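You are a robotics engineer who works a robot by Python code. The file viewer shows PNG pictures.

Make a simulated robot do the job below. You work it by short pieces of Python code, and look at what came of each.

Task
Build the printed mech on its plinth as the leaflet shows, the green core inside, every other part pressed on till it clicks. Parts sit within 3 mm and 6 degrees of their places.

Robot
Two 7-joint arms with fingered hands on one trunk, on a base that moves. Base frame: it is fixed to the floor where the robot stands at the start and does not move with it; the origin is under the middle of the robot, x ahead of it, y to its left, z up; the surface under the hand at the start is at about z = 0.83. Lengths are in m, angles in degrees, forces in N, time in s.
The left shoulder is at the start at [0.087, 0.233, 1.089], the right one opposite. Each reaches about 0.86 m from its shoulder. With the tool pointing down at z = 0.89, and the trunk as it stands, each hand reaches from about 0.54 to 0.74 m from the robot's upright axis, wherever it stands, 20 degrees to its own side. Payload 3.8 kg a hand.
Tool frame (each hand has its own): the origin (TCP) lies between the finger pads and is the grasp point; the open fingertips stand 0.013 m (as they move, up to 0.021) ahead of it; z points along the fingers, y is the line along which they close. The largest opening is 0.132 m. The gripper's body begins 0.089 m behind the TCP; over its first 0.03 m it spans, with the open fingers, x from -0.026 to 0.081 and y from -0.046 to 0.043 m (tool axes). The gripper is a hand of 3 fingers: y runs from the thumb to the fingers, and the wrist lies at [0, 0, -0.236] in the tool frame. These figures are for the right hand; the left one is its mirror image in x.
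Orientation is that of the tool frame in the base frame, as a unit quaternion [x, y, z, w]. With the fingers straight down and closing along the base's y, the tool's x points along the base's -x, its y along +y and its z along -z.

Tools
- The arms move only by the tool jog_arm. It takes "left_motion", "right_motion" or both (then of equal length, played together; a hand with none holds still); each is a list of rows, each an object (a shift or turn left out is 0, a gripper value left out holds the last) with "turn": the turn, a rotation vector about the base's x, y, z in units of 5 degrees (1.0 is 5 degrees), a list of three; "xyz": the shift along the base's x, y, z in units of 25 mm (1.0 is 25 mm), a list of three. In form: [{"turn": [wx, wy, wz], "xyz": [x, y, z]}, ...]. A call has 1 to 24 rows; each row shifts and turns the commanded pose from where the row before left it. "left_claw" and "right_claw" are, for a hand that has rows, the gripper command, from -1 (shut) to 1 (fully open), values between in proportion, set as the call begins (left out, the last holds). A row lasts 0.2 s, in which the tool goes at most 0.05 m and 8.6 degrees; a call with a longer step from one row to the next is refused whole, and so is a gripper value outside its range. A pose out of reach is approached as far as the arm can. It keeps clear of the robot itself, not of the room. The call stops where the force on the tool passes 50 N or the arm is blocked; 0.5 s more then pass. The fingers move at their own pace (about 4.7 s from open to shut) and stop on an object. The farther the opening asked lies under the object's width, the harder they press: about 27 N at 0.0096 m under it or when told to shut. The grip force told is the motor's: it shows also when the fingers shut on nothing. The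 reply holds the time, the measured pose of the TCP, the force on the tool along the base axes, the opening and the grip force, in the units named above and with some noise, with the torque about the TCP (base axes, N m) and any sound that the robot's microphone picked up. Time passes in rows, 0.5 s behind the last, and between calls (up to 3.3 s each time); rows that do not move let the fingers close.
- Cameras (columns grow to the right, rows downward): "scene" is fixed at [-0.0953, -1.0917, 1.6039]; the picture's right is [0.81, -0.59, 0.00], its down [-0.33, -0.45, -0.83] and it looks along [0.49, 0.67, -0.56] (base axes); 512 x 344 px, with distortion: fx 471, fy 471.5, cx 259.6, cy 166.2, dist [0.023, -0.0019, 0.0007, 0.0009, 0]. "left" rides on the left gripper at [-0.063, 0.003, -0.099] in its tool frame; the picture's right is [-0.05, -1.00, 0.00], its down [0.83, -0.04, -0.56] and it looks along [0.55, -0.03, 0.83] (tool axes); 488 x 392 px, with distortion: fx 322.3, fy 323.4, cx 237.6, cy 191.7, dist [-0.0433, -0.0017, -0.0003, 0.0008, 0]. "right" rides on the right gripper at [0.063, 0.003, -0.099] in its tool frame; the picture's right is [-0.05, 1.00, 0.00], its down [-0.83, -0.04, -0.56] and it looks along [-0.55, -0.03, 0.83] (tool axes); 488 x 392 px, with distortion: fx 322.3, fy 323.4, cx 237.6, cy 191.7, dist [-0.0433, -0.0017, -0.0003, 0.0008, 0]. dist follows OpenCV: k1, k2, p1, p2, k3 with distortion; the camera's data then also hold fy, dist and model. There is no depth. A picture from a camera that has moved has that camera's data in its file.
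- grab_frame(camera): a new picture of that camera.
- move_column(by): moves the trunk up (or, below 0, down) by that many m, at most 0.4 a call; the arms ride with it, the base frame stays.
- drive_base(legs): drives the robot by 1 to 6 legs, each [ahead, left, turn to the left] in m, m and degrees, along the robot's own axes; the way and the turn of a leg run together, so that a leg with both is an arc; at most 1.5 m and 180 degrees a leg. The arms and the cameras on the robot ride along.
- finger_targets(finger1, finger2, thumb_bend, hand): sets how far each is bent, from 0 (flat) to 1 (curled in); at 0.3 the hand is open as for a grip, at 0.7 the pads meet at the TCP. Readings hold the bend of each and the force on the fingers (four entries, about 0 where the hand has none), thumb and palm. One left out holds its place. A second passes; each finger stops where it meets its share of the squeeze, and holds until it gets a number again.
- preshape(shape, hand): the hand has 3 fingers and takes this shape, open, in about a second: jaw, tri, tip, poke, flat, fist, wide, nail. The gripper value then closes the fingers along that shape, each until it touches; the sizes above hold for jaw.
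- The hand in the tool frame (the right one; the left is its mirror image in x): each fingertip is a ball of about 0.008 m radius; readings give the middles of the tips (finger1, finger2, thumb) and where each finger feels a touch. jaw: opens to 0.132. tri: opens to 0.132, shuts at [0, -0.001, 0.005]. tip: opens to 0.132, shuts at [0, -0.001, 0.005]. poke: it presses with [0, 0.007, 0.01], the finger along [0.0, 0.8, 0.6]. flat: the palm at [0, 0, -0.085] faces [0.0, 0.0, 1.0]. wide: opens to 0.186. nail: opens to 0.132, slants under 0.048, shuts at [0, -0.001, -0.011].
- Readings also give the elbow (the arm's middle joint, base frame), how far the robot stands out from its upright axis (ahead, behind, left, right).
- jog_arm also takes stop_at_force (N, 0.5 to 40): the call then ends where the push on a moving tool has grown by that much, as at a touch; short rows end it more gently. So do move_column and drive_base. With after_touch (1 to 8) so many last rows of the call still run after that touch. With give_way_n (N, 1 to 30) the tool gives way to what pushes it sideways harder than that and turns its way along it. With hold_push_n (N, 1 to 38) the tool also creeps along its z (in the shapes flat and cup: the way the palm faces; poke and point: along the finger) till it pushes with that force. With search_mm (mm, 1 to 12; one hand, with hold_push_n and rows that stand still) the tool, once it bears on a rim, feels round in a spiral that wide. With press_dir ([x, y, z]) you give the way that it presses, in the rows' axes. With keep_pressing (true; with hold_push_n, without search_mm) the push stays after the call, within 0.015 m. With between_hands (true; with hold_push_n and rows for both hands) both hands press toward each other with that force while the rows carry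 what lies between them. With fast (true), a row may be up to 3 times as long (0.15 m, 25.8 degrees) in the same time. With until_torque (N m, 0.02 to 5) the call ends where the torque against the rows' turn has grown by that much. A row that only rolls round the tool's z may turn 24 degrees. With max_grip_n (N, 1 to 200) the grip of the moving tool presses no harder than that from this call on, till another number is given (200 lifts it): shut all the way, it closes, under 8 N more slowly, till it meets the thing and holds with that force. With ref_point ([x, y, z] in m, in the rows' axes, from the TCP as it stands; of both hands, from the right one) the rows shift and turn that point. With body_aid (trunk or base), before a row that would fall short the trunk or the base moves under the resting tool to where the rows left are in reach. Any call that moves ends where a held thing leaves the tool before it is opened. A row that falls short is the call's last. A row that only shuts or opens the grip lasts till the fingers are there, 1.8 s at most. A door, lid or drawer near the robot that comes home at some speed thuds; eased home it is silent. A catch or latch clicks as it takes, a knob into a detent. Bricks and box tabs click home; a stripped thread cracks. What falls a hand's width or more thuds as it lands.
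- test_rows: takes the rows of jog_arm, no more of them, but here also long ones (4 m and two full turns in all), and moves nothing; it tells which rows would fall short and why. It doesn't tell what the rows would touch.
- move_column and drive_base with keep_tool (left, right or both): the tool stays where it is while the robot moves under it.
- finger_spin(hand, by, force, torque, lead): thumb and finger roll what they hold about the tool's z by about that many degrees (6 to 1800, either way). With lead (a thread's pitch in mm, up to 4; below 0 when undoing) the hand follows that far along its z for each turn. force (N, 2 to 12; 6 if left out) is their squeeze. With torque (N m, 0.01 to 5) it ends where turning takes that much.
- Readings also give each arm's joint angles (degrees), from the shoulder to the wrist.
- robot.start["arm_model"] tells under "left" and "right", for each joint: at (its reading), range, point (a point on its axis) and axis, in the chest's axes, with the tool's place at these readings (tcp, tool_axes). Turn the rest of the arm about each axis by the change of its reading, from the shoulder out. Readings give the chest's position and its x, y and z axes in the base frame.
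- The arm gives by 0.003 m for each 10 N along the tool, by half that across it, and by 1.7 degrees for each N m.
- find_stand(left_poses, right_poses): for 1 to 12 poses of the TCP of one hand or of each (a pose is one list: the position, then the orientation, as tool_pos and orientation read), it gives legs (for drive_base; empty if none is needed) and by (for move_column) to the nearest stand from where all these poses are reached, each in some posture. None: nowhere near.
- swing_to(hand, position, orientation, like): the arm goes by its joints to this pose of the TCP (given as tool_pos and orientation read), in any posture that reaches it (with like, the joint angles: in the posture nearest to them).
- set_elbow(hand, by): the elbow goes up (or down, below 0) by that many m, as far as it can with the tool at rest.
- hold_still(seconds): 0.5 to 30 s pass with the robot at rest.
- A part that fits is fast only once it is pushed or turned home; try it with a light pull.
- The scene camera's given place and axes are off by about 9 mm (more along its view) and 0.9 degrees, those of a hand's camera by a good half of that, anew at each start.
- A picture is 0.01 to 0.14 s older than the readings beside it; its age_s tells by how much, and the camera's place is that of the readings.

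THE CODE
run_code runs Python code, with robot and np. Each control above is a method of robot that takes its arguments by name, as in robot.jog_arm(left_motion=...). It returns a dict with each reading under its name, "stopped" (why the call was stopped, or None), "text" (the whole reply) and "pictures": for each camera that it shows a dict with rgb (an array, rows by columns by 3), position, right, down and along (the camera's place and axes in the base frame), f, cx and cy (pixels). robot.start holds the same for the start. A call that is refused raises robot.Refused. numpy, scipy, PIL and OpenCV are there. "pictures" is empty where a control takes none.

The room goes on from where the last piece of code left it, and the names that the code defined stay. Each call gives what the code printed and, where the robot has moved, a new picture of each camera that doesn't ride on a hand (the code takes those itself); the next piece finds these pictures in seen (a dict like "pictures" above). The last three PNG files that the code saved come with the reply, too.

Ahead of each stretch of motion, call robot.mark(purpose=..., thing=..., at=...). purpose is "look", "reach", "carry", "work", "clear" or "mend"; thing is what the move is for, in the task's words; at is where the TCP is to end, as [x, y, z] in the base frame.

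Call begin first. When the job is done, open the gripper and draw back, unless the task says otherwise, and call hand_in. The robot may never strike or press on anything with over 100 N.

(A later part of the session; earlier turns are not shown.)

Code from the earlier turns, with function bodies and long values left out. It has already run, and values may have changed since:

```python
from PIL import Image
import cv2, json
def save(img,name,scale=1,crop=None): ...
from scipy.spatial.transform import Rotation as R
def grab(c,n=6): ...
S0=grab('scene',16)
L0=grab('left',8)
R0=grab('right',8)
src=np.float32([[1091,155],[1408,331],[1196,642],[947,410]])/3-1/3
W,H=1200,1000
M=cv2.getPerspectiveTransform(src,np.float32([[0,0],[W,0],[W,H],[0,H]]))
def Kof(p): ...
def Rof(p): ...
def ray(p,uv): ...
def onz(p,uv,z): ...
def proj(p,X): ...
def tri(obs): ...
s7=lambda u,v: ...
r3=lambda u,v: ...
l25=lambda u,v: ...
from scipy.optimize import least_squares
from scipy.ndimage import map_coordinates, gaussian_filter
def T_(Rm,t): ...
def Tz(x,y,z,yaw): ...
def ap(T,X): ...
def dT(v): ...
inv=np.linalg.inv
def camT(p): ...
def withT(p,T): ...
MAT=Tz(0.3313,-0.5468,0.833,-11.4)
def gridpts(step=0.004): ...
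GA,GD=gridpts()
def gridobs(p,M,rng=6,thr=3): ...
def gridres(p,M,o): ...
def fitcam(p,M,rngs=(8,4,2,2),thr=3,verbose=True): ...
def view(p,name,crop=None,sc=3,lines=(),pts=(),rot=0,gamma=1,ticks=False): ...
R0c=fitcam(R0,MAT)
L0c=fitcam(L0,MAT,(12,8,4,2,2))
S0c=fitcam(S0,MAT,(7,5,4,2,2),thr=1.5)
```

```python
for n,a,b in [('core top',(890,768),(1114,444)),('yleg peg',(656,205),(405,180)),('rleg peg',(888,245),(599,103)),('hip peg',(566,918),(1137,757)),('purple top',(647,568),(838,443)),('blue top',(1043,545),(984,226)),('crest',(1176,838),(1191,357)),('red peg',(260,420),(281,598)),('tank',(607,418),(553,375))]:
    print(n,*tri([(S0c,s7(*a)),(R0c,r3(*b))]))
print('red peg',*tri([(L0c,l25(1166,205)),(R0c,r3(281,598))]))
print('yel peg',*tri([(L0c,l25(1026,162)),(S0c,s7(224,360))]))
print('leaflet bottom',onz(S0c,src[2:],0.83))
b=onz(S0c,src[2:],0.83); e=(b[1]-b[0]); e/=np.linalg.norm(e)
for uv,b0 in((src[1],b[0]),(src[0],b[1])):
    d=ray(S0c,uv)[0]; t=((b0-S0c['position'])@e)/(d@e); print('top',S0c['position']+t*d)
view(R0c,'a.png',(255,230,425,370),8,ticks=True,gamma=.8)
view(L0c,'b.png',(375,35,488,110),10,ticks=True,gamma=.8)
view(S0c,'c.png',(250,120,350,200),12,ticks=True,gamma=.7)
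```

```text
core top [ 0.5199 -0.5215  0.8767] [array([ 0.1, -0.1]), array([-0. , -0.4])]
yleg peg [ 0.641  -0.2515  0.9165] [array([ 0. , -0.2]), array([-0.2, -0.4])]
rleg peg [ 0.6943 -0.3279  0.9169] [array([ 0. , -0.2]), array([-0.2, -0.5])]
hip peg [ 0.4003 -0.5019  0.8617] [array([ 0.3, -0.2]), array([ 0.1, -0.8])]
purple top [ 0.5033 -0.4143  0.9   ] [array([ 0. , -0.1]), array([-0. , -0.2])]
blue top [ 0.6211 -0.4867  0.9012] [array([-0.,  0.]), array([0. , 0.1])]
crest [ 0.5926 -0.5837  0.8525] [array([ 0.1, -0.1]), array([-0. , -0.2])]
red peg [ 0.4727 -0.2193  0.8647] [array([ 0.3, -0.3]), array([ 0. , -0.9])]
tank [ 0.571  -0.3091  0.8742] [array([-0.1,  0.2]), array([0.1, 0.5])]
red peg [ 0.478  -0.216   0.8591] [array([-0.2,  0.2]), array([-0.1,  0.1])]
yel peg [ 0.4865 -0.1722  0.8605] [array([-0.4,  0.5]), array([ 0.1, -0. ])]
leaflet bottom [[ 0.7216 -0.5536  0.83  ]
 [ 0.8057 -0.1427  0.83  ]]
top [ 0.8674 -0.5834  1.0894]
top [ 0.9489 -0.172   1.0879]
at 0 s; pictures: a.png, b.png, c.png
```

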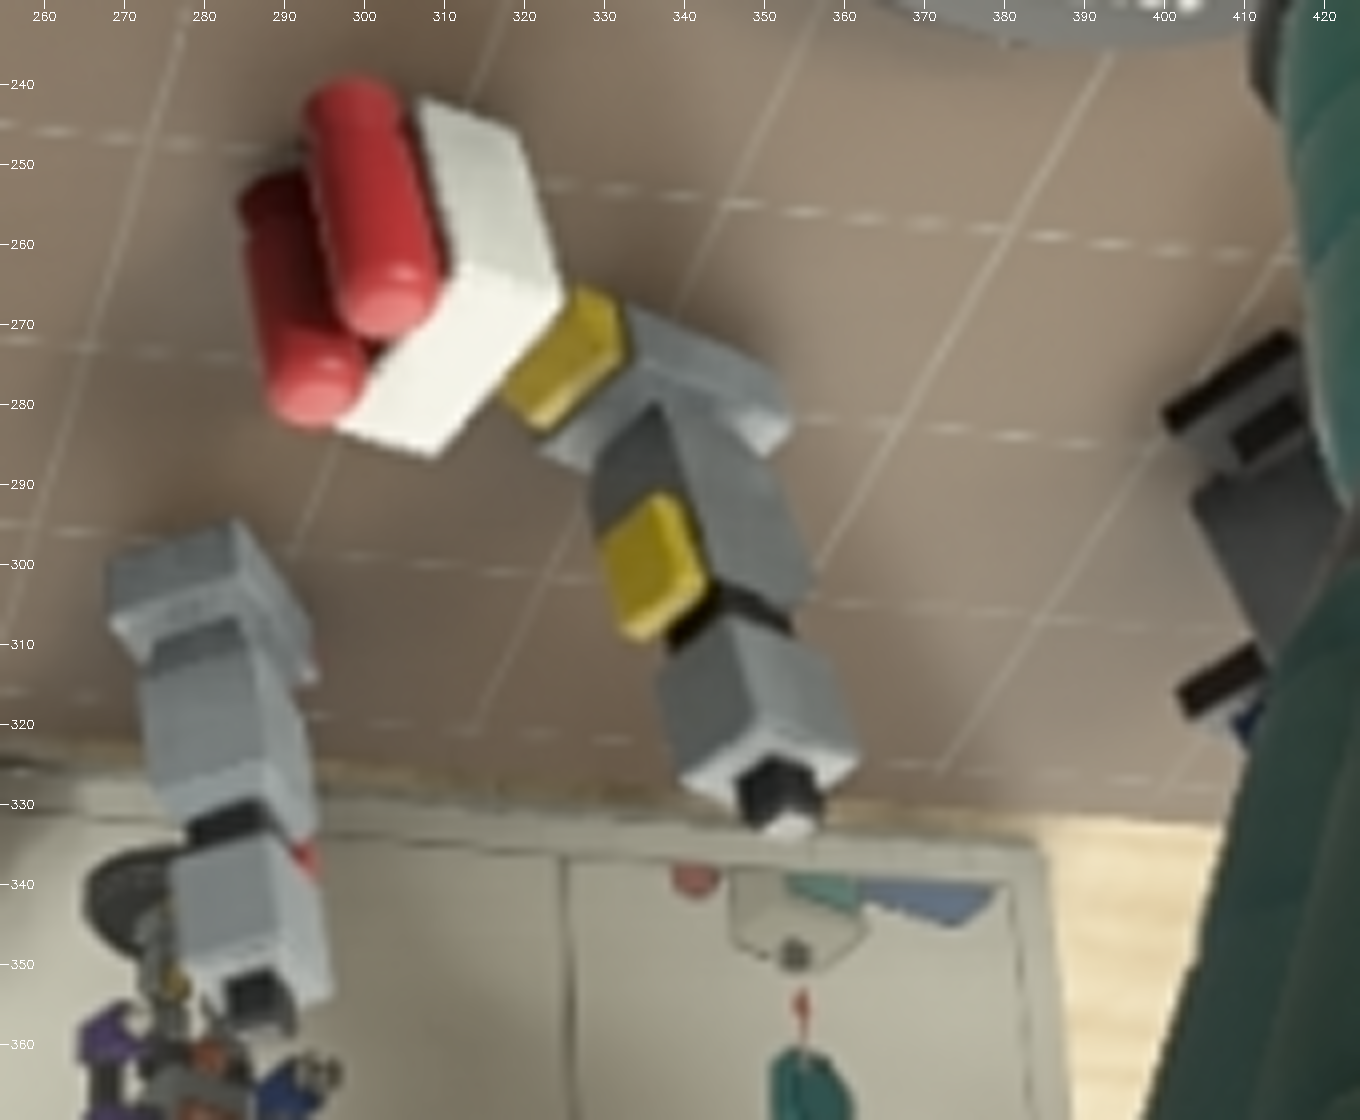

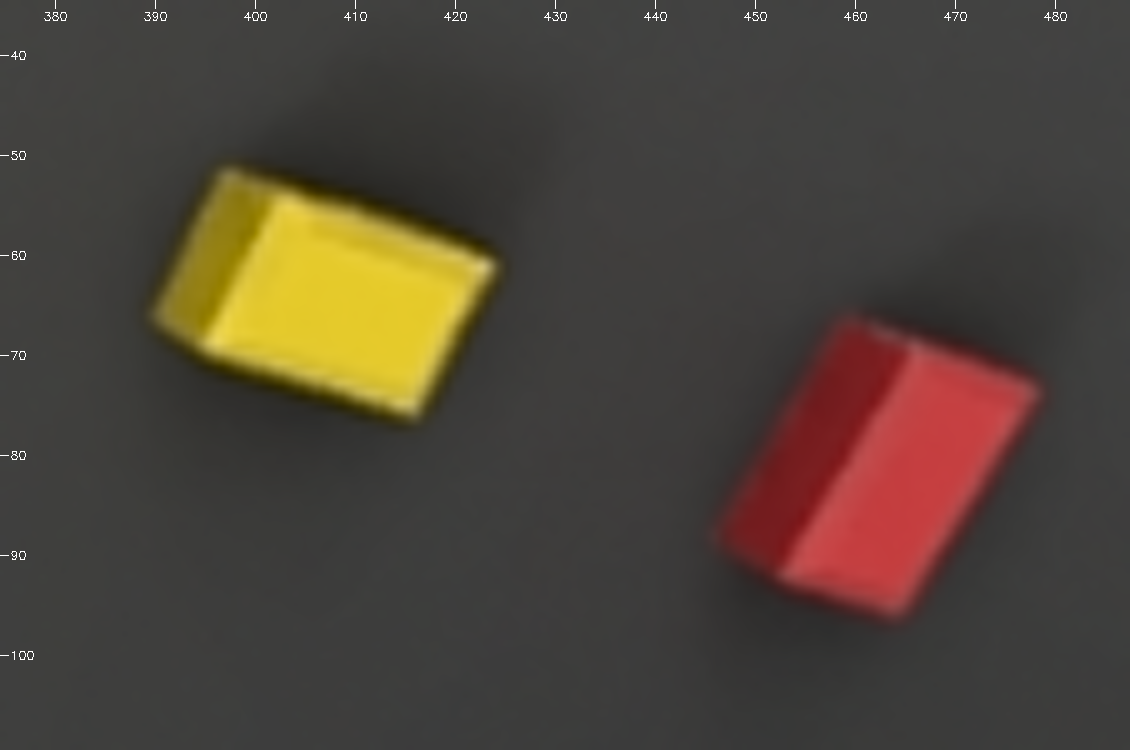

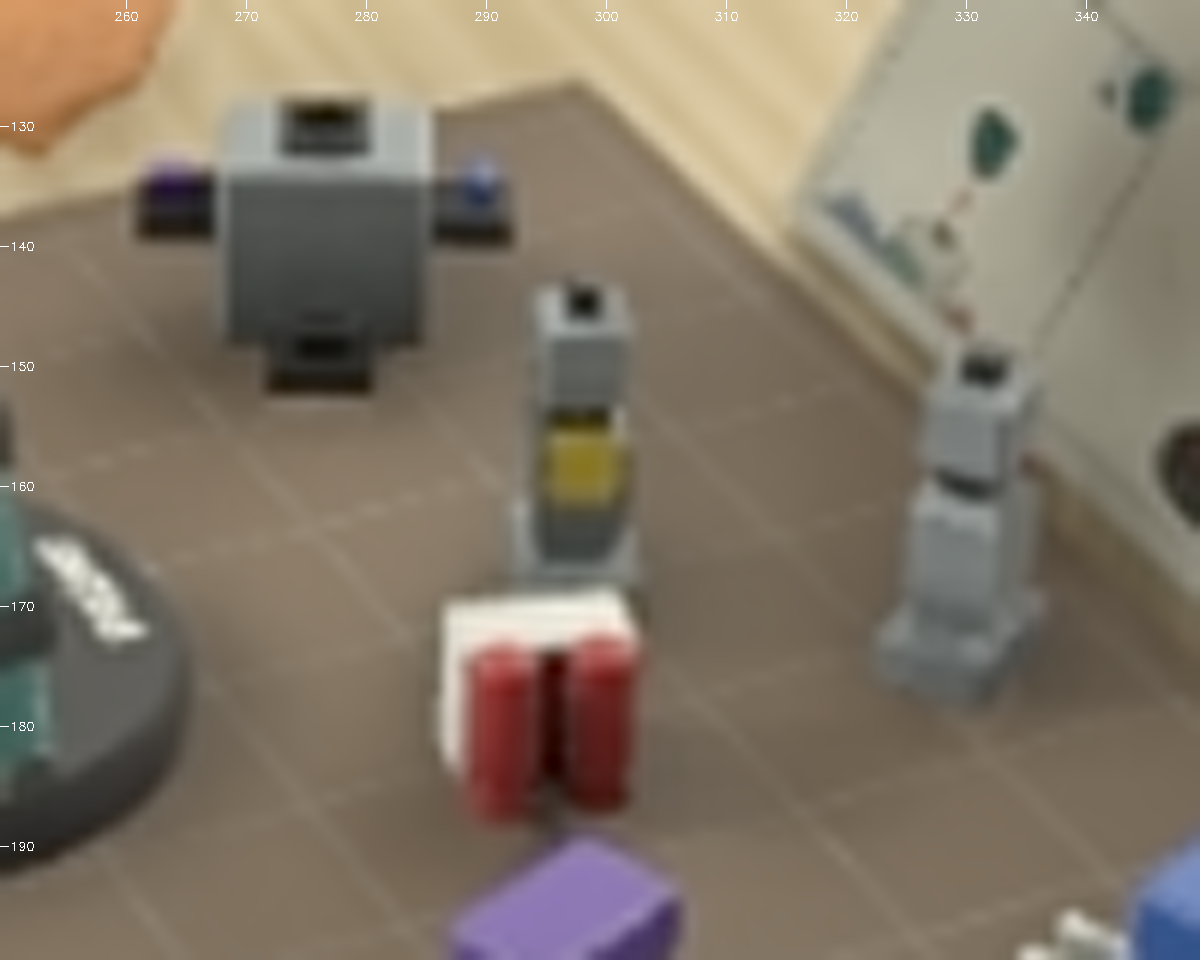

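```python
def cp(crop,sc): return lambda *a:np.array([[crop[0]+(u+.5)/sc-.5,crop[1]+(v+.5)/sc-.5] for u,v in a])
a8=cp((255,230),8); b10=cp((375,35),10); c12=cp((250,120),12)
def poly(n,X):
    X=np.array(X); d=np.roll(X,-1,0)-X
    print(n,'c',X.mean(0),'len',np.linalg.norm(d,axis=1)*1000,'ang',np.degrees(np.arctan2(d[:,1],d[:,0])).round(1))
poly('ypeg',onz(L0c,b10((276,195),(498,263),(417,420),(200,346)),.8595))
poly('rpeg',onz(L0c,b10((914,343),(1044,387),(900,620),(777,575)),.8595))
poly('ypeg base',onz(L0c,b10((226,166),(151,318)),.8515));poly('ypeg top',onz(L0c,b10((276,195),(200,346)),.8595))
poly('rfoot bottom',onz(R0c,a8((105,566),(238,518),(308,626)),.833))
poly('yfoot bottom',onz(R0c,a8((628,303),(778,372)),.833))
poly('ythigh top',onz(R0c,a8((678,783),(770,720),(860,758)),.909))
poly('rthigh top',onz(R0c,a8((182,968),(280,930),(332,995)),.909))
poly('pack top',onz(R0c,a8((452,262),(563,297),(435,456),(330,425)),.873))
poly('torso top',onz(S0c,c12((216,178),(430,180),(433,105),(228,103)),.885))
poly('torso bottom',onz(S0c,c12((225,345),(423,345)),.833))
poly('torso sh',onz(S0c,c12((172,172),(481,172)),.875))
# kinematics
AM=robot.start['arm_model']
def fk(hand,q,full=False):
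    m=AM[hand]; T=np.eye(4); pts=[]
    for i in range(7):
        ax=np.array(m['axis'][i]); ax/=np.linalg.norm(ax); pt=np.array(m['point'][i]); pts.append(ap(T,pt))
        Rm=R.from_rotvec(ax*np.radians(q[i]-m['at'][i])).as_matrix(); T=T@T_(Rm,pt-Rm@pt)
    T=T@T_(np.array(m['tool_axes']).T,m['tcp'])
    return (T,np.array(pts)) if full else T
def chestT(r): return T_(np.array(r['chest axes']).T,r['chest position'])
def toolT(r,h): return T_(R.from_quat(r[h+'_orientation']).as_matrix(),r[h+'_tool_pos'])
st=robot.start
for h in('left','right'):
    print((chestT(st)@fk(h,st[h+'_joint angles']))[:3]); print(ap(chestT(st),fk(h,st[h+'_joint angles'],True)[1]))
DOWN=np.diag([-1.,1,-1])
def pose(x,y,z,yaw=0,pitch=0,roll=0):
    # pitch>0: fingers lean toward the yaw direction
    return T_(R.from_euler('ZYX',[yaw,-pitch,roll],degrees=True).as_matrix()@DOWN,[x,y,z])
def ik(hand,T,q0,C):
    rg=np.array(AM[hand]['range']); Tc=inv(C)@T; q0=np.clip(q0,rg[:,0]+.6,rg[:,1]-.6)
    def f(q):
        F=fk(hand,q); return np.r_[(F[:3,3]-Tc[:3,3])*1000,np.degrees(R.from_matrix(F[:3,:3]@Tc[:3,:3].T).as_rotvec())*3,(q-q0)*.01]
    s=least_squares(f,q0,bounds=(rg[:,0]+.5,rg[:,1]-.5),max_nfev=60); return s.x.round(0),round(np.linalg.norm(s.fun[:6]),2)
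C=chestT(st)
for n,T in [('rleg',pose(.694,-.328,.9,20)),('rpeg',pose(.478,-.216,.92,-11)),('yleg',pose(.641,-.2515,.9,-130)),('yleg',pose(.641,-.2515,.9,50)),('ypeg',pose(.4865,-.172,.92,-11)),('hips',pose(.4,-.5,.85,-55)),('torso',pose(.69,-.1,.87,50)),('top',pose(.482,-.194,1.0,-11)),('top',pose(.482,-.194,1.04,-11)),('top',pose(.482,-.194,1.08,-11)),('crest',pose(.593,-.584,.85,0)),('head',pose(.509,-.074,.86,-100))]:
    print(n,T[:3,3],'R',*ik('right',T,np.array(st['right_joint angles']),C),'L',*ik('left',T,np.array(st['left_joint angles']),C))
```

```text
ypeg c [ 0.4861 -0.1725  0.8595] len [16.4882 10.483  16.7487  9.8951] ang [-101.   169.2   77.   -12.2]
rpeg c [ 0.4774 -0.2156  0.8595] len [10.579  16.6138 10.5098 16.239 ] ang [-101.6  168.5   76.3  -11.2]
ypeg base c [ 0.4879 -0.1644  0.8515] len [10.2268 10.2268] ang [167.8 -12.2]
ypeg top c [ 0.4878 -0.1644  0.8595] len [9.8951 9.8951] ang [167.8 -12.2]
rfoot bottom c [ 0.6897 -0.3262  0.833 ] len [27.7355 36.485  44.3787] ang [ 117.5   23.8 -117.6]
yfoot bottom c [ 0.6298 -0.2428  0.833 ] len [34.9604 34.9604] ang [  56.2 -123.8]
ythigh top c [ 0.6378 -0.2516  0.909 ] len [19.6033 19.1114 27.8464] ang [142.9  54.9 -80.4]
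rthigh top c [ 0.6929 -0.3267  0.909 ] len [19.0824 22.9807 27.4652] ang [ 124.1   25.1 -111.6]
pack top c [ 0.5871 -0.2993  0.873 ] len [19.334  39.0465 19.0182 39.0224] ang [  64.   -24.8 -116.1  155.7]
torso top c [ 0.6677 -0.119   0.885 ] len [53.3714 37.5851 52.2454 37.7298] ang [ -37.5   50.6  142.4 -131.1]
torso bottom c [ 0.6593 -0.13    0.833 ] len [50.5607 50.5607] ang [-36.4 143.6]
torso sh c [ 0.6688 -0.1177  0.875 ] len [78.3028 78.3028] ang [-36.4 143.6]
[[-1.     -0.0006 -0.0006  0.4661]
 [-0.0006  1.      0.0009 -0.0611]
 [ 0.0006  0.0009 -1.      0.9872]]
[[ 0.0582  0.1733  1.0671]
 [ 0.0865  0.2323  1.089 ]
 [ 0.179   0.2394  1.1162]
 [ 0.3965  0.2265  1.1822]
 [ 0.4379  0.1378  1.2009]
 [ 0.4663 -0.0613  1.2236]
 [ 0.4663 -0.0613  1.1686]]
[[-1.0001  0.0011  0.      0.3422]
 [ 0.0011  1.      0.0001 -0.3748]
 [-0.      0.0001 -1.0001  1.045 ]]
[[ 0.0582 -0.1745  1.0671]
 [ 0.0712 -0.2422  1.0652]
 [ 0.0856 -0.3362  1.0832]
 [ 0.1424 -0.5486  1.1422]
 [ 0.2163 -0.5081  1.1955]
 [ 0.3422 -0.3748  1.2813]
 [ 0.3421 -0.3748  1.2263]]
rleg [ 0.694 -0.328  0.9  ] R [ 108.   43.  -39.   27.   59. -103. -106.] 0.04 L [129. -11. -87.  11. -77.  58. -21.] 123.99
rpeg [ 0.478 -0.216  0.92 ] R [  86.   63.  -34.  111.   89. -114.  -16.] 0.01 L [133.   0. -77.  43. -79.  92. -30.] 0.01
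yleg [ 0.641  -0.2515  0.9   ] R [  95.   45.  -30.   63.   61. -114.   67.] 0.01 L [ 129.   -8.  -75.   12.  -88.   75. -171.] 67.9
yleg [ 0.641  -0.2515  0.9   ] R [  99.   51.  -44.   64.   74. -107. -110.] 0.01 L [131.  -8. -89.  11. -72.  73.   7.] 67.81
ypeg [ 0.4865 -0.172   0.92  ] R [  91.   57.  -38.  108.   87. -114.  -12.] 0.01 L [130.  10. -77.  57. -79.  92. -26.] 0.0
hips [ 0.4  -0.5   0.85] R [ 15.  86.  20. 105.  87. -99. -17.] 0.0 L [136. -22. -90.  31. -71.  53. -64.] 112.8
torso [ 0.69 -0.1   0.87] R [ 112.   21.  -43.   25.   59.  -99. -116.] 0.05 L [124.   3. -85.  11. -79.  80.  -5.] 39.07
top [ 0.482 -0.194  1.   ] R [ 104.   65.  -44.  104.  100. -114.  -13.] 0.01 L [139.   5. -74.  42. -76.  99. -32.] 0.01
top [ 0.482 -0.194  1.04 ] R [-36. 146.  85.  90. 119. -96. -28.] 0.1 L [143.   3. -73.  34. -74. 103. -36.] 0.01
top [ 0.482 -0.194  1.08 ] R [ -34.  146.   90.   87.  119. -101.  -28.] 4.95 L [150.  -5. -73.  12. -74. 109. -48.] 0.25
crest [ 0.593 -0.584  0.85 ] R [  89.   66.  -30.   29.   62.  -98. -111.] 0.04 L [127. -22. -90.  18. -81.  35. -20.] 221.37
head [ 0.509 -0.074  0.86 ] R [  90.   37.  -41.   97.   72. -114.   79.] 0.01 L [ 119.   26.  -78.   77.  -85.   88. -114.] 0.01
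at 0 s; pictures: none, as the robot has not moved
```

```python
for i in range(4):
    p=robot.grab_frame(camera='right')['pictures']['right']; print(p['position'],p['along'],p['right'],p['age_s'])
for h,p in(('right',R0),('left',L0)):
    print(inv(toolT(st,h))@camT(p))
def circ3(c,r,n,k=24):
    n=np.array(n,float); n/=np.linalg.norm(n); a=np.cross(n,[.3,.5,.81]); a/=np.linalg.norm(a); b=np.cross(n,a); t=np.linspace(0,2*np.pi,k+1)
    return np.array(c)+r*(np.cos(t)[:,None]*a+np.sin(t)[:,None]*b)
def pl(uv,col=(255,255,0)): return [(uv[i],uv[i+1],col) for i in range(len(uv)-1)]
for h,p,pc,n in(('right',R0,R0c,'r.png'),('left',L0,L0c,'l.png')):
    L=[]
    for t in ap(toolT(st,h),st[h+'_fingertips']):
        L+=pl(proj(p,circ3(t,.0083,t-p['position'])),(255,0,0))+pl(proj(pc,circ3(t,.0083,t-pc['position'])))
    view(pc,n,(0,90,488,290),3,lines=L)
def rows_between(A,B,n=None,dl=.04,da=7.5):
    d=B[:3,3]-A[:3,3]; w=np.degrees(R.from_matrix(B[:3,:3]@A[:3,:3].T).as_rotvec())
    if n is None: n=int(max(1,np.ceil(np.linalg.norm(d)/dl),np.ceil(np.linalg.norm(w)/da)))
    return [{'xyz':(d/n/.025).tolist(),'turn':(w/n/5).tolist()} for i in range(n)]
def test(h,A,Ts):
    rows=[]
    for B in Ts: rows+=rows_between(A,B,1); A=B
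    print(robot.test_rows(**{h+'_motion':rows})['text'])
test('right',toolT(st,'right'),[pose(.55,-.34,1.02,15),pose(.694,-.328,.96,24),pose(.694,-.328,.9,24),pose(.694,-.328,.97,24),pose(.478,-.216,.97,-11),pose(.478,-.216,.92,-11),pose(.478,-.216,.97,-11),pose(.641,-.2515,.96,-124),pose(.641,-.2515,.9,-124),pose(.4865,-.172,.97,-11),pose(.4,-.5,.9,-55),pose(.482,-.194,1.0,-11),pose(.668,-.119,.87,53),pose(.482,-.194,1.0,-11),pose(.482,-.194,1.09,-11)])
test('left',toolT(st,'left'),[pose(.445,-.055,.985,105,-45)])
print(ik('left',pose(.445,-.055,.985,105,-45),np.array(st['left_joint angles']),C))
```

```text
[ 0.2802 -0.3715  1.1445] [ 0.5551 -0.0291 -0.8312] [ 0.0518  0.9987 -0.0003] 0.041
[ 0.2802 -0.3715  1.1445] [ 0.5551 -0.0291 -0.8312] [ 0.0518  0.9987 -0.0003] 0.041
[ 0.2802 -0.3715  1.1445] [ 0.5551 -0.0291 -0.8312] [ 0.0518  0.9987 -0.0003] 0.041
[ 0.2802 -0.3715  1.1445] [ 0.5551 -0.0291 -0.8312] [ 0.0518  0.9987 -0.0003] 0.041
[[-0.0498 -0.8291 -0.5568  0.0626]
 [ 0.9988 -0.0412 -0.028   0.0029]
 [ 0.0002 -0.5575  0.8301 -0.0981]
 [ 0.      0.      0.      1.    ]]
[[-0.0534  0.8304  0.5546 -0.0604]
 [-0.9986 -0.0426 -0.0324  0.0053]
 [-0.0033 -0.5555  0.8315 -0.0985]
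 [ 0.      0.      0.      1.    ]]
right hand would fall short: row 2, 3, 4, 5, 8, 9, 10, 13, 14, 15 (row 2: joint 2 at its end (1 is at the shoulder); short by 0.124 m and 7.0 degrees; another posture of the arm reaches the last pose; with body_aid the robot looks for a place from which the rows are in reach)
right fingertips at the last pose, as now bent (base frame): [[0.484, -0.119, 1.084], [0.508, -0.123, 1.084], [0.468, -0.267, 1.085]]
every row is in reach
left fingertips at the last pose, as now bent (base frame): [[0.372, -0.069, 0.973], [0.377, -0.085, 0.99], [0.518, -0.038, 0.982]]
(array([103.,  58., -54., 123., -94.,  59., 106.]), np.float64(0.01))
at 0 s; pictures: scene, r.png, l.png
```

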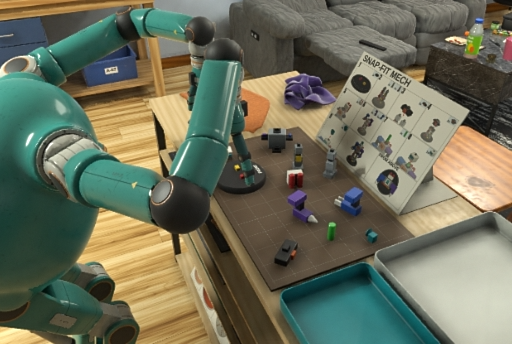

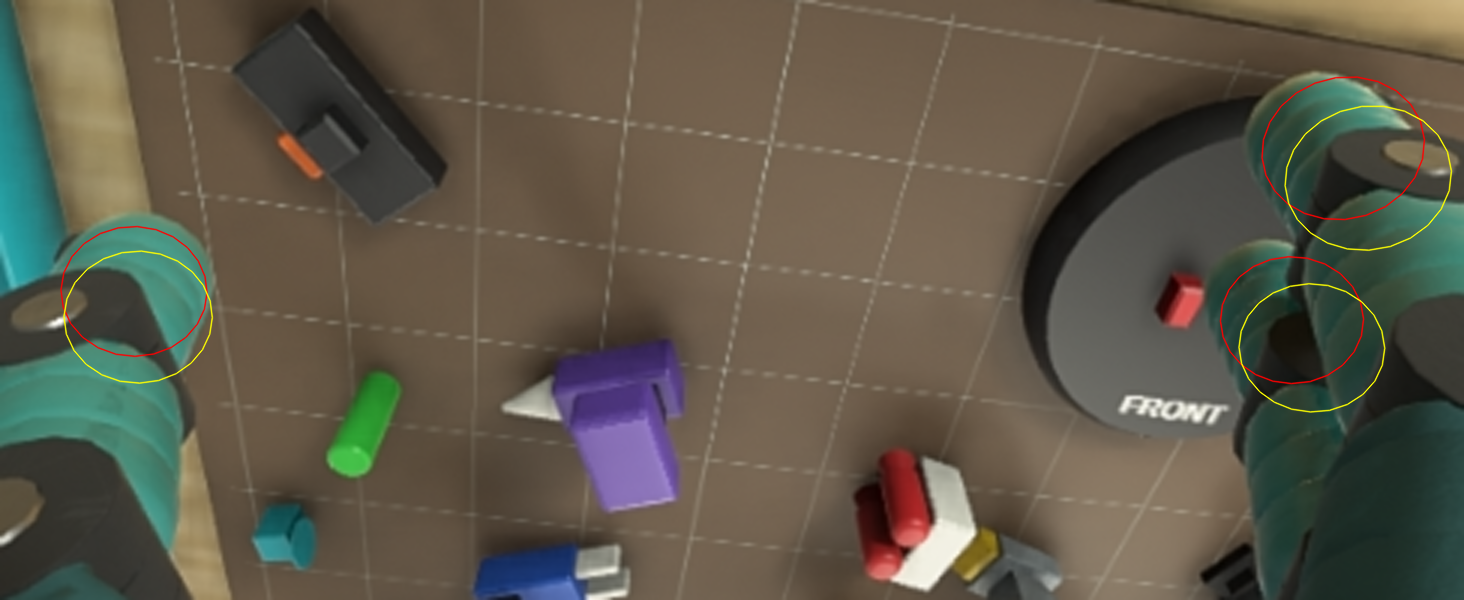

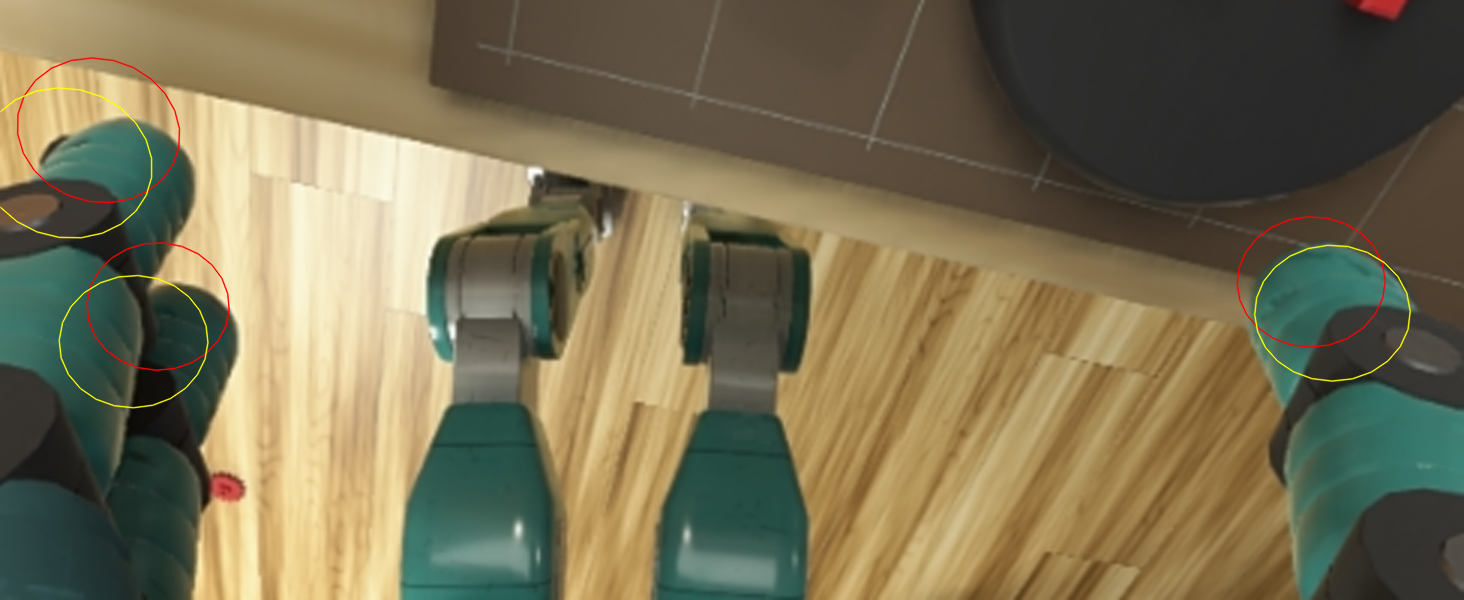

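```python
from scipy.spatial.transform import Slerp
from scipy.ndimage import gaussian_filter1d
LAST=st; LOG=[]
CMD={'left':pose(*st['left_tool_pos']),'right':pose(*st['right_tool_pos'])}
def ypr(T):
    e=R.from_matrix(T[:3,:3]@DOWN).as_euler('ZYX',degrees=True); return np.array([e[0],-e[1],e[2]])
def path(A,Ts,dl=.04,da=7.5,blend=.5,n=None):
    Ts=[A]+list(Ts); s=[0]
    for a,b in zip(Ts,Ts[1:]):
        s.append(s[-1]+max(1e-3,np.linalg.norm(b[:3,3]-a[:3,3])/dl,np.degrees(R.from_matrix(b[:3,:3]@a[:3,:3].T).magnitude())/da))
    u=np.linspace(0,s[-1],600); X=np.stack([np.interp(u,s,[T[i,3] for T in Ts]) for i in range(3)],1)
    Q=Slerp(s,R.from_matrix([T[:3,:3] for T in Ts]))(u).as_quat()
    for i in range(1,len(Q)):
        if Q[i]@Q[i-1]<0: Q[i]*=-1
    Y=np.c_[X,Q]
    if len(Ts)>2 and blend>0:
        E=np.r_[2*Y[0]-Y[:0:-1],Y,2*Y[-1]-Y[-2::-1]]; Y=gaussian_filter1d(E,min(blend/(u[1]),140),axis=0)[599:1199]
    if n is None: n=int(np.ceil(s[-1]+(1 if s[-1]>1 else 0)))
    w=np.ones(n)
    if n>2: w[0]=w[-1]=.5
    t=np.r_[0,np.cumsum(w)]/w.sum()*s[-1]
    Z=np.stack([np.interp(t,u,Y[:,i]) for i in range(7)],1)
    P=[T_(R.from_quat(z[3:]).as_matrix(),z[:3]) for z in Z]
    return [rows_between(a,b,1)[0] for a,b in zip(P,P[1:])]
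def rep(r,h):
    T=toolT(r,h)
    print(h,'t',r['clock'],'stop',r['stopped'],'pos',T[:3,3],'ypr',ypr(T).round(2),'F',r[h+'_wrist_force'],'M',r[h+'_torque'],'open',r[h+'_opening'],'grip',r[h+'_finger_force'],r[h+'_finger forces'],'q',r[h+'_joint angles'])
    ex={k:v for k,v in r.items() if k not in st}
    if ex: print('   ',ex)
def claw(w): return float(np.clip(2*w/.132-1,-1,1))
def go(h,Ts,w=None,dl=.04,da=7.5,blend=.5,n=None,check=True,**kw):
    global LAST
    rows=path(CMD[h],Ts,dl,da,blend,n)
    assert len(rows)<=24,len(rows)
    if check:
        t=robot.test_rows(**{h+'_motion':rows})['text']
        if 'every row is in reach' not in t: raise Exception(t)
    if w is not None: kw[h+'_claw']=claw(w)
    r=robot.jog_arm(**{h+'_motion':rows},**kw); LAST=r; LOG.append(r['text'])
    CMD[h]=Ts[-1].copy() if not r['stopped'] else toolT(r,h)
    rep(r,h); return r
robot.mark(purpose='clear',thing='plinth: make room and wait beside the head',at=[.445,-.055,.985])
r=go('left',[pose(.445,-.055,.985,105,-45)])
print(r['text'])
L1=grab('left'); view(L1,'l.png',sc=2.5,rot=2)
print(inv(toolT(r,'left'))@camT(L1))
C=chestT(r); q0=np.array(r['right_joint angles'])
TA=pose(.615,-.335,1.0,12,14)
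qa,e=ik('right',TA,np.array([120,55,-60,75,85,-95,-60.]),C); print(qa,e)
for t in np.linspace(0,1,8):
    F,pp=fk('right',q0+(qa-q0)*t,True); print((C@F)[:3,3],ypr(C@F).round(),ap(C,pp[3]))
```

```text
left t 3.7 stop None pos [ 0.4461 -0.0549  0.9849] ypr [104.96 -45.23  -0.02] F [-0.4, 0.4, -0.1] M [0.04, 0.01, 0.01] open 0.132 grip 0.1 [0.0, 0.0, 0.0, 0.0, 0.1, 0.0] q [117.2, 63.5, -72.3, 123.5, -89.0, 45.6, 106.4]
    {"left joints allow a turn about the tool's z of": [270.0, -60.0]}
clock: 3.7
left_tool_pos: [0.4461, -0.0549, 0.9849]
left_orientation: [0.732, -0.562, 0.305, 0.234]
left_wrist_force: [-0.4, 0.4, -0.1]
left_torque: [0.04, 0.01, 0.01]
left_opening: 0.132
left_finger_force: 0.1
left_shape: jaw
left_bend: [0.3, 0.3, 0.3]
left_finger forces: [0.0, 0.0, 0.0, 0.0, 0.1, 0.0]
left_fingertips: [[-0.0123, 0.074, 0.0048], [0.0124, 0.0736, 0.0051], [0.0004, -0.0744, 0.0041]]
left_joint angles: [117.2, 63.5, -72.3, 123.5, -89.0, 45.6, 106.4]
left_elbow: [0.3562, 0.4045, 1.1478]
right_tool_pos: [0.3427, -0.3745, 1.046]
right_orientation: [0.001, 1.0, 0.0, -0.001]
right_wrist_force: [-0.4, -0.3, -0.7]
right_torque: [0.0, 0.03, -0.03]
right_opening: 0.1319
right_finger_force: 0.0
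right_shape: jaw
right_bend: [0.3, 0.3, 0.3]
right_finger forces: [0.0, 0.0, 0.1, 0.0, 0.0, 0.0]
right_fingertips: [[0.0121, 0.0741, 0.0049], [-0.0123, 0.0748, 0.0048], [0.0, -0.0746, 0.0042]]
right_joint angles: [37.8, 102.5, 26.1, 117.9, 118.7, -115.1, -43.3]
right_elbow: [0.1451, -0.5494, 1.1387]
left joints allow a turn about the tool's z of: [270.0, -60.0]
trunk travel left (down, up): [-0.377, 0.105]
robot x, y, heading: [-0.0021, -0.0014, 0.0]
stands out: [0.532, 0.28, 0.464, 0.617]
chest position: [0.0403, -0.0006, 1.0762]
chest axes: [[0.8943, 0.0, -0.4475], [0.0, 1.0, 0.0], [0.4475, 0.0, 0.8943]]
[[-0.0524  0.831   0.5538 -0.0633]
 [-0.9986 -0.0437 -0.0289  0.0035]
 [ 0.0002 -0.5546  0.8321 -0.1015]
 [ 0.      0.      0.      1.    ]]
[108.  78. -58.  82.  92. -94. -71.] 0.0
[ 0.3422 -0.3748  1.0452] [-0.  0.  0.] [ 0.1423 -0.5486  1.1423]
[ 0.3799 -0.3767  1.0356] [-0.  2.  5.] [ 0.1578 -0.5488  1.1252]
[ 0.4194 -0.3753  1.0247] [-0.  4.  9.] [ 0.1783 -0.5452  1.1119]
[ 0.4597 -0.3701  1.0133] [ 1.  6. 11.] [ 0.2025 -0.5377  1.1038]
[ 0.4999 -0.3618  1.003 ] [ 2.  8. 12.] [ 0.2287 -0.5262  1.102 ]
[ 0.5393 -0.3521  0.9956] [ 5. 10. 10.] [ 0.2551 -0.5112  1.1072]
[ 0.5774 -0.3436  0.9936] [ 8. 12.  6.] [ 0.2797 -0.4929  1.1194]
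[ 0.6138 -0.3392  0.9997] [11. 14. -0.] [ 0.3006 -0.4721  1.1385]
at 4 s; pictures: scene, l.png
```

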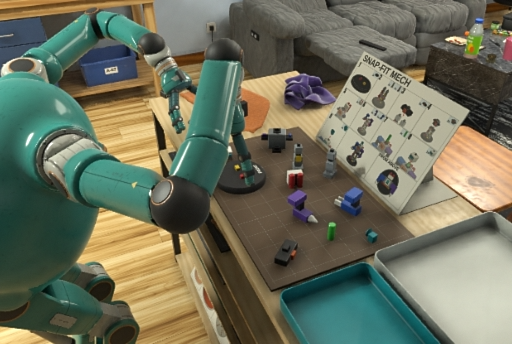

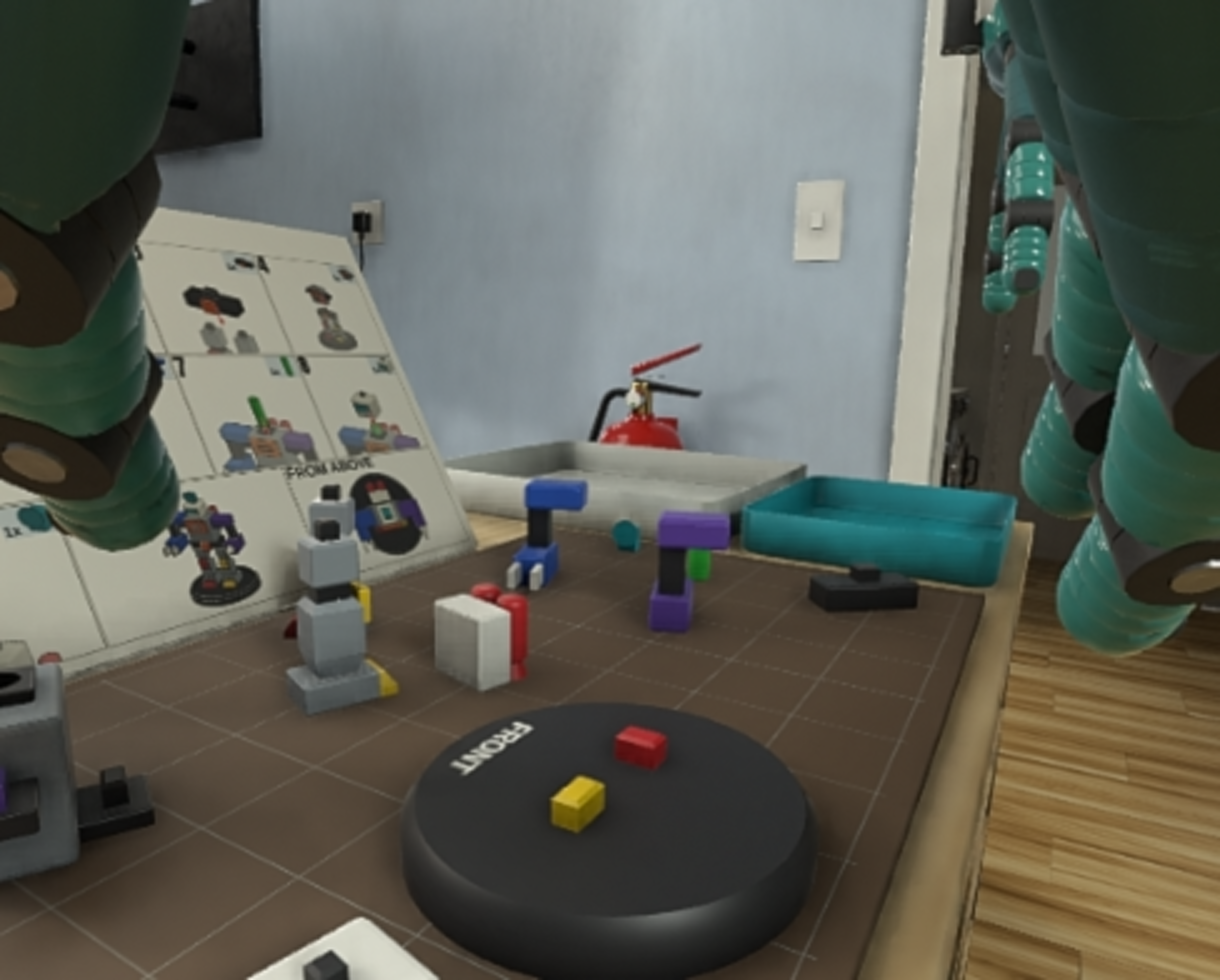

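```python
L1['tool']=toolT(r,'left'); L0['tool']=toolT(st,'left'); R0['tool']=toolT(st,'right'); R0c['tool']=R0['tool']; L0c['tool']=L0['tool']
robot.mark(purpose='reach',thing='red leg',at=[.694,-.328,.903])
r=robot.swing_to(hand='right',position=TA[:3,3].tolist(),orientation=R.from_matrix(TA[:3,:3]).as_quat().tolist(),like=qa.tolist()); LAST=r
CMD['right']=TA.copy(); rep(r,'right'); rep(r,'left'); print(r['chest position'],r['robot x, y, heading'])
R1=grab('right'); R1['tool']=toolT(r,'right'); view(R1,'r.png',sc=3,rot=2)
print(inv(toolT(r,'right'))@camT(R1))
L2=grab('left'); L2['tool']=toolT(r,'left'); print(inv(toolT(r,'left'))@camT(L2)); print(L1['position'],L2['position'])
R1c=fitcam(R1,MAT,(10,6,4,2,2)); L1c=fitcam(L1,MAT,(10,6,4,2,2)); L2c=fitcam(L2,MAT,(10,6,4,2,2))
print(L1c['position'],L2c['position'])
view(L1c,'l.png',sc=2.5,rot=2,pts=proj(L1c,ap(MAT,GA[L1c['gobs'][:,0].astype(int)])))
```

```text
right t 6.8 stop None pos [ 0.6147 -0.3344  1.0006] ypr [12.17 13.96 -0.22] F [-0.4, -0.7, -0.6] M [0.01, 0.01, -0.02] open 0.1319 grip 0.1 [0.1, 0.0, 0.0, 0.1, 0.1, 0.0] q [107.0, 77.3, -56.4, 82.1, 91.2, -94.6, -71.4]
left t 6.8 stop None pos [ 0.4459 -0.055   0.9852] ypr [104.75 -45.24  -0.11] F [0.0, -0.2, -0.2] M [0.04, 0.0, 0.0] open 0.132 grip 0.0 [0.0, 0.1, 0.0, 0.0, 0.1, 0.1] q [117.1, 63.4, -72.3, 123.5, -89.0, 45.5, 106.2]
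[0.0392, -0.0004, 1.0767] [-0.0021, -0.0014, 0.0]
[[-0.0505 -0.8319 -0.5526  0.0629]
 [ 0.9987 -0.0428 -0.0268  0.0024]
 [-0.0014 -0.5532  0.833  -0.0989]
 [ 0.      0.      0.      1.    ]]
[[-0.0522  0.8308  0.5542 -0.063 ]
 [-0.9986 -0.0435 -0.0289  0.0041]
 [ 0.0001 -0.5549  0.8319 -0.102 ]
 [ 0.      0.      0.      1.    ]]
[0.4126 0.0569 1.0114] [0.412  0.0568 1.0123]
n 352 med 0.082 d mm [-1.1129 -5.4014  0.5483] deg [-0.7037  0.2192 -0.1198]
n 483 med 0.067 d mm [-7.8175 -9.4003  4.5986] deg [-0.3764  0.1555  0.3963]
n 472 med 0.058 d mm [-7.3362 -9.4989  4.804 ] deg [-0.3077  0.1757  0.3987]
[0.4056 0.0519 1.0016] [0.4055 0.0518 1.0023]
at 7 s; pictures: scene, r.png, l.png
```

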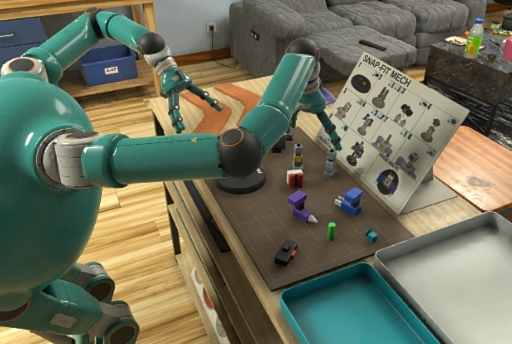

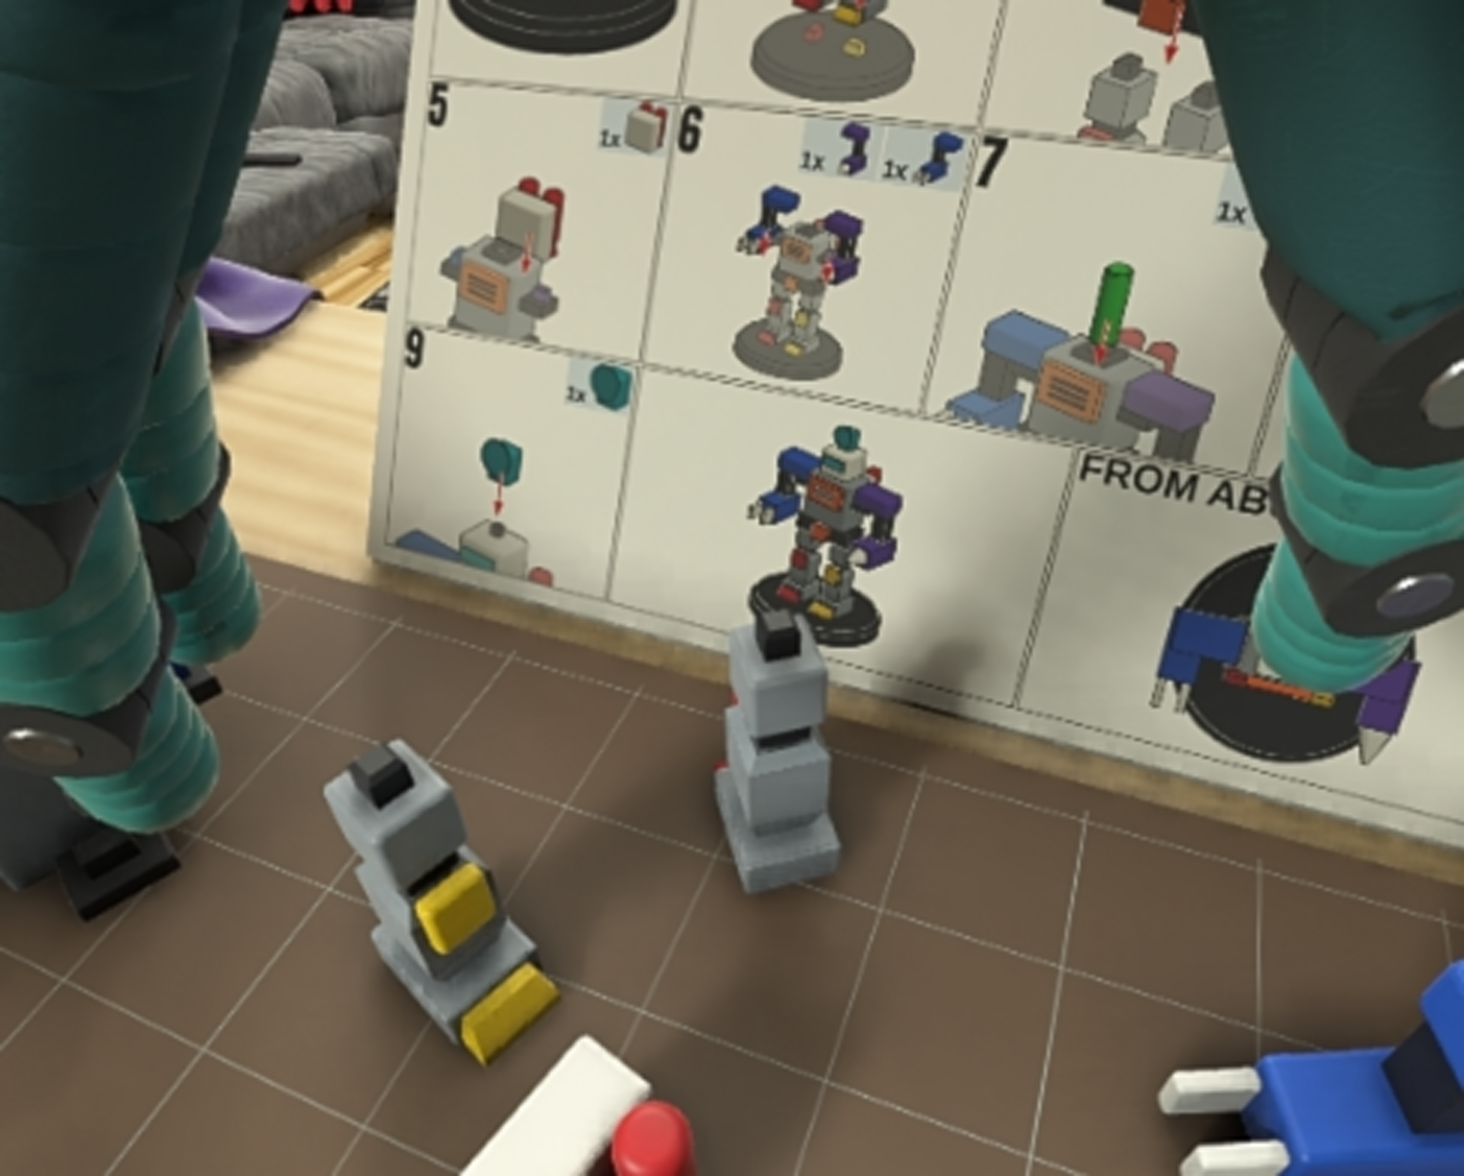

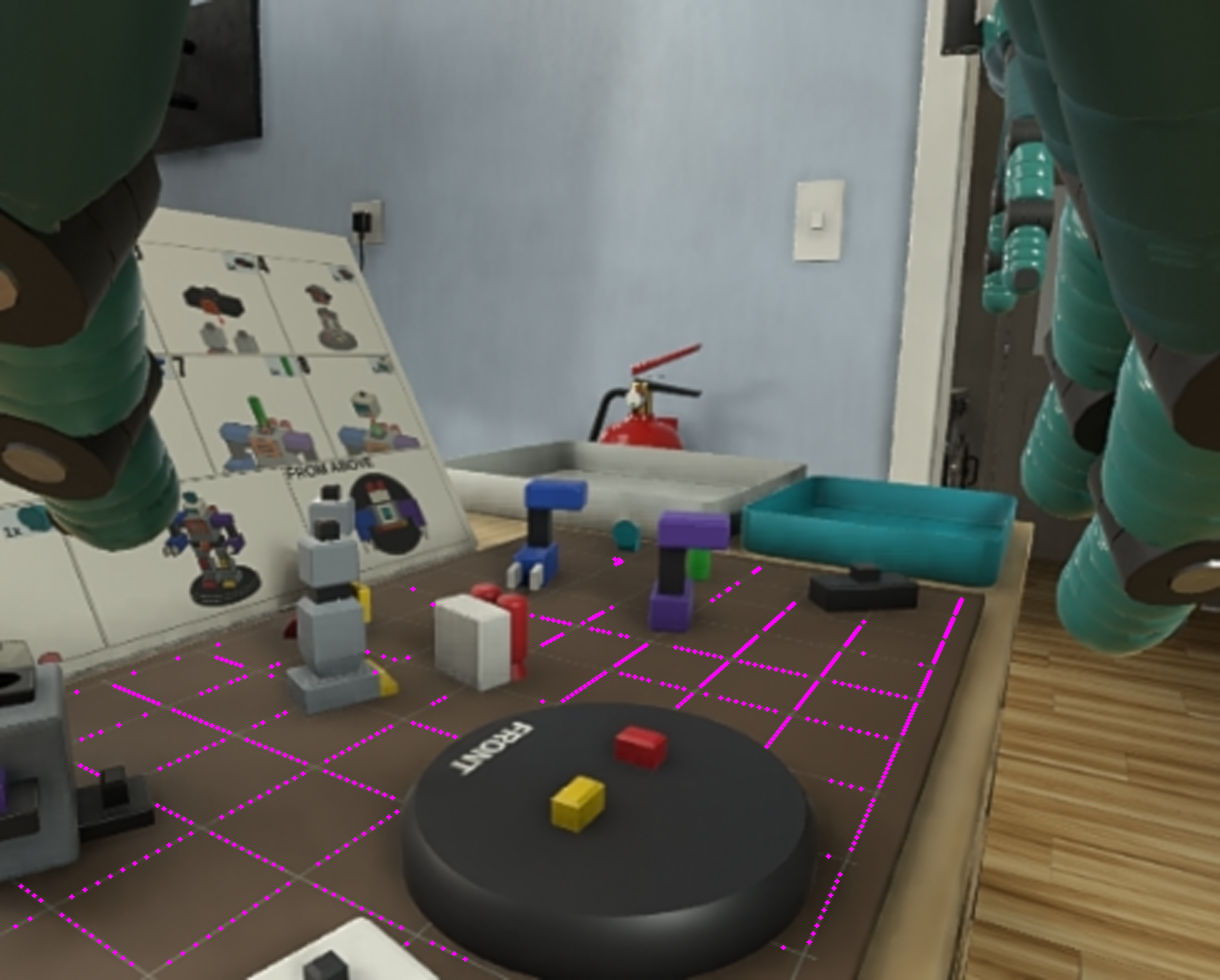

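```python
CAL=[('right',R0c['tool'],inv(MAT)@camT(R0c)),('right',R1c['tool'],inv(MAT)@camT(R1c)),('left',L0c['tool'],inv(MAT)@camT(L0c)),('left',L1c['tool'],inv(MAT)@camT(L1c)),('left',L2c['tool'],inv(MAT)@camT(L2c))]
X0={'right':inv(R1['tool'])@camT(R1),'left':inv(L1['tool'])@camT(L1)}
def lg(T): return np.r_[T[:3,3],R.from_matrix(T[:3,:3]).as_rotvec()]
def calib():
    def un(v): return MAT@dT(np.r_[v[:3],0,0,v[3]]),{'right':X0['right']@dT(v[4:10]),'left':X0['left']@dT(v[10:16])}
    def f(v):
        M,X=un(v); o=[]
        for h,Tt,Tc in CAL:
            e=lg(inv(Tt)@M@Tc@inv(X[h])); o+=list(e[:3]/.0003)+list(e[3:]/.002)
        return np.r_[o,v[4:7]/.004,v[10:13]/.004]
    s=least_squares(f,np.zeros(16),x_scale=.001); M,X=un(s.x)
    print('mat d',s.x[:4]*1000,'sd',np.sqrt(np.diag(inv(s.jac.T@s.jac)))[:7]*1000)
    print((s.fun[:-6].reshape(-1,6)*[.3,.3,.3,.115,.115,.115]).round(2)); print(X['right'][:3,3],X['left'][:3,3])
    return M,X
M1,XC=calib()
view(R1c,'a.png',(290,25,390,155),9,ticks=False,gamma=.8,rot=2)
view(L1c,'b.png',(260,95,390,205),9,gamma=.7,rot=2)
```

```text
mat d [ 1.9527  3.4805  6.2682 -1.5265] sd [0.9966 0.3297 1.1274 1.602  0.5175 0.6223 1.2057]
[[ 0.02  0.14  0.13  0.06 -0.08 -0.01]
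 [-0.02 -0.13 -0.14 -0.06  0.08  0.01]
 [-0.09 -0.05  0.19 -0.11  0.   -0.  ]
 [-0.11 -0.03  0.03  0.05  0.02 -0.  ]
 [ 0.19  0.11 -0.2   0.07 -0.02  0.  ]]
[ 0.0625  0.0038 -0.1005] [-0.0649  0.0074 -0.0983]
at 7 s; pictures: a.png, b.png
```

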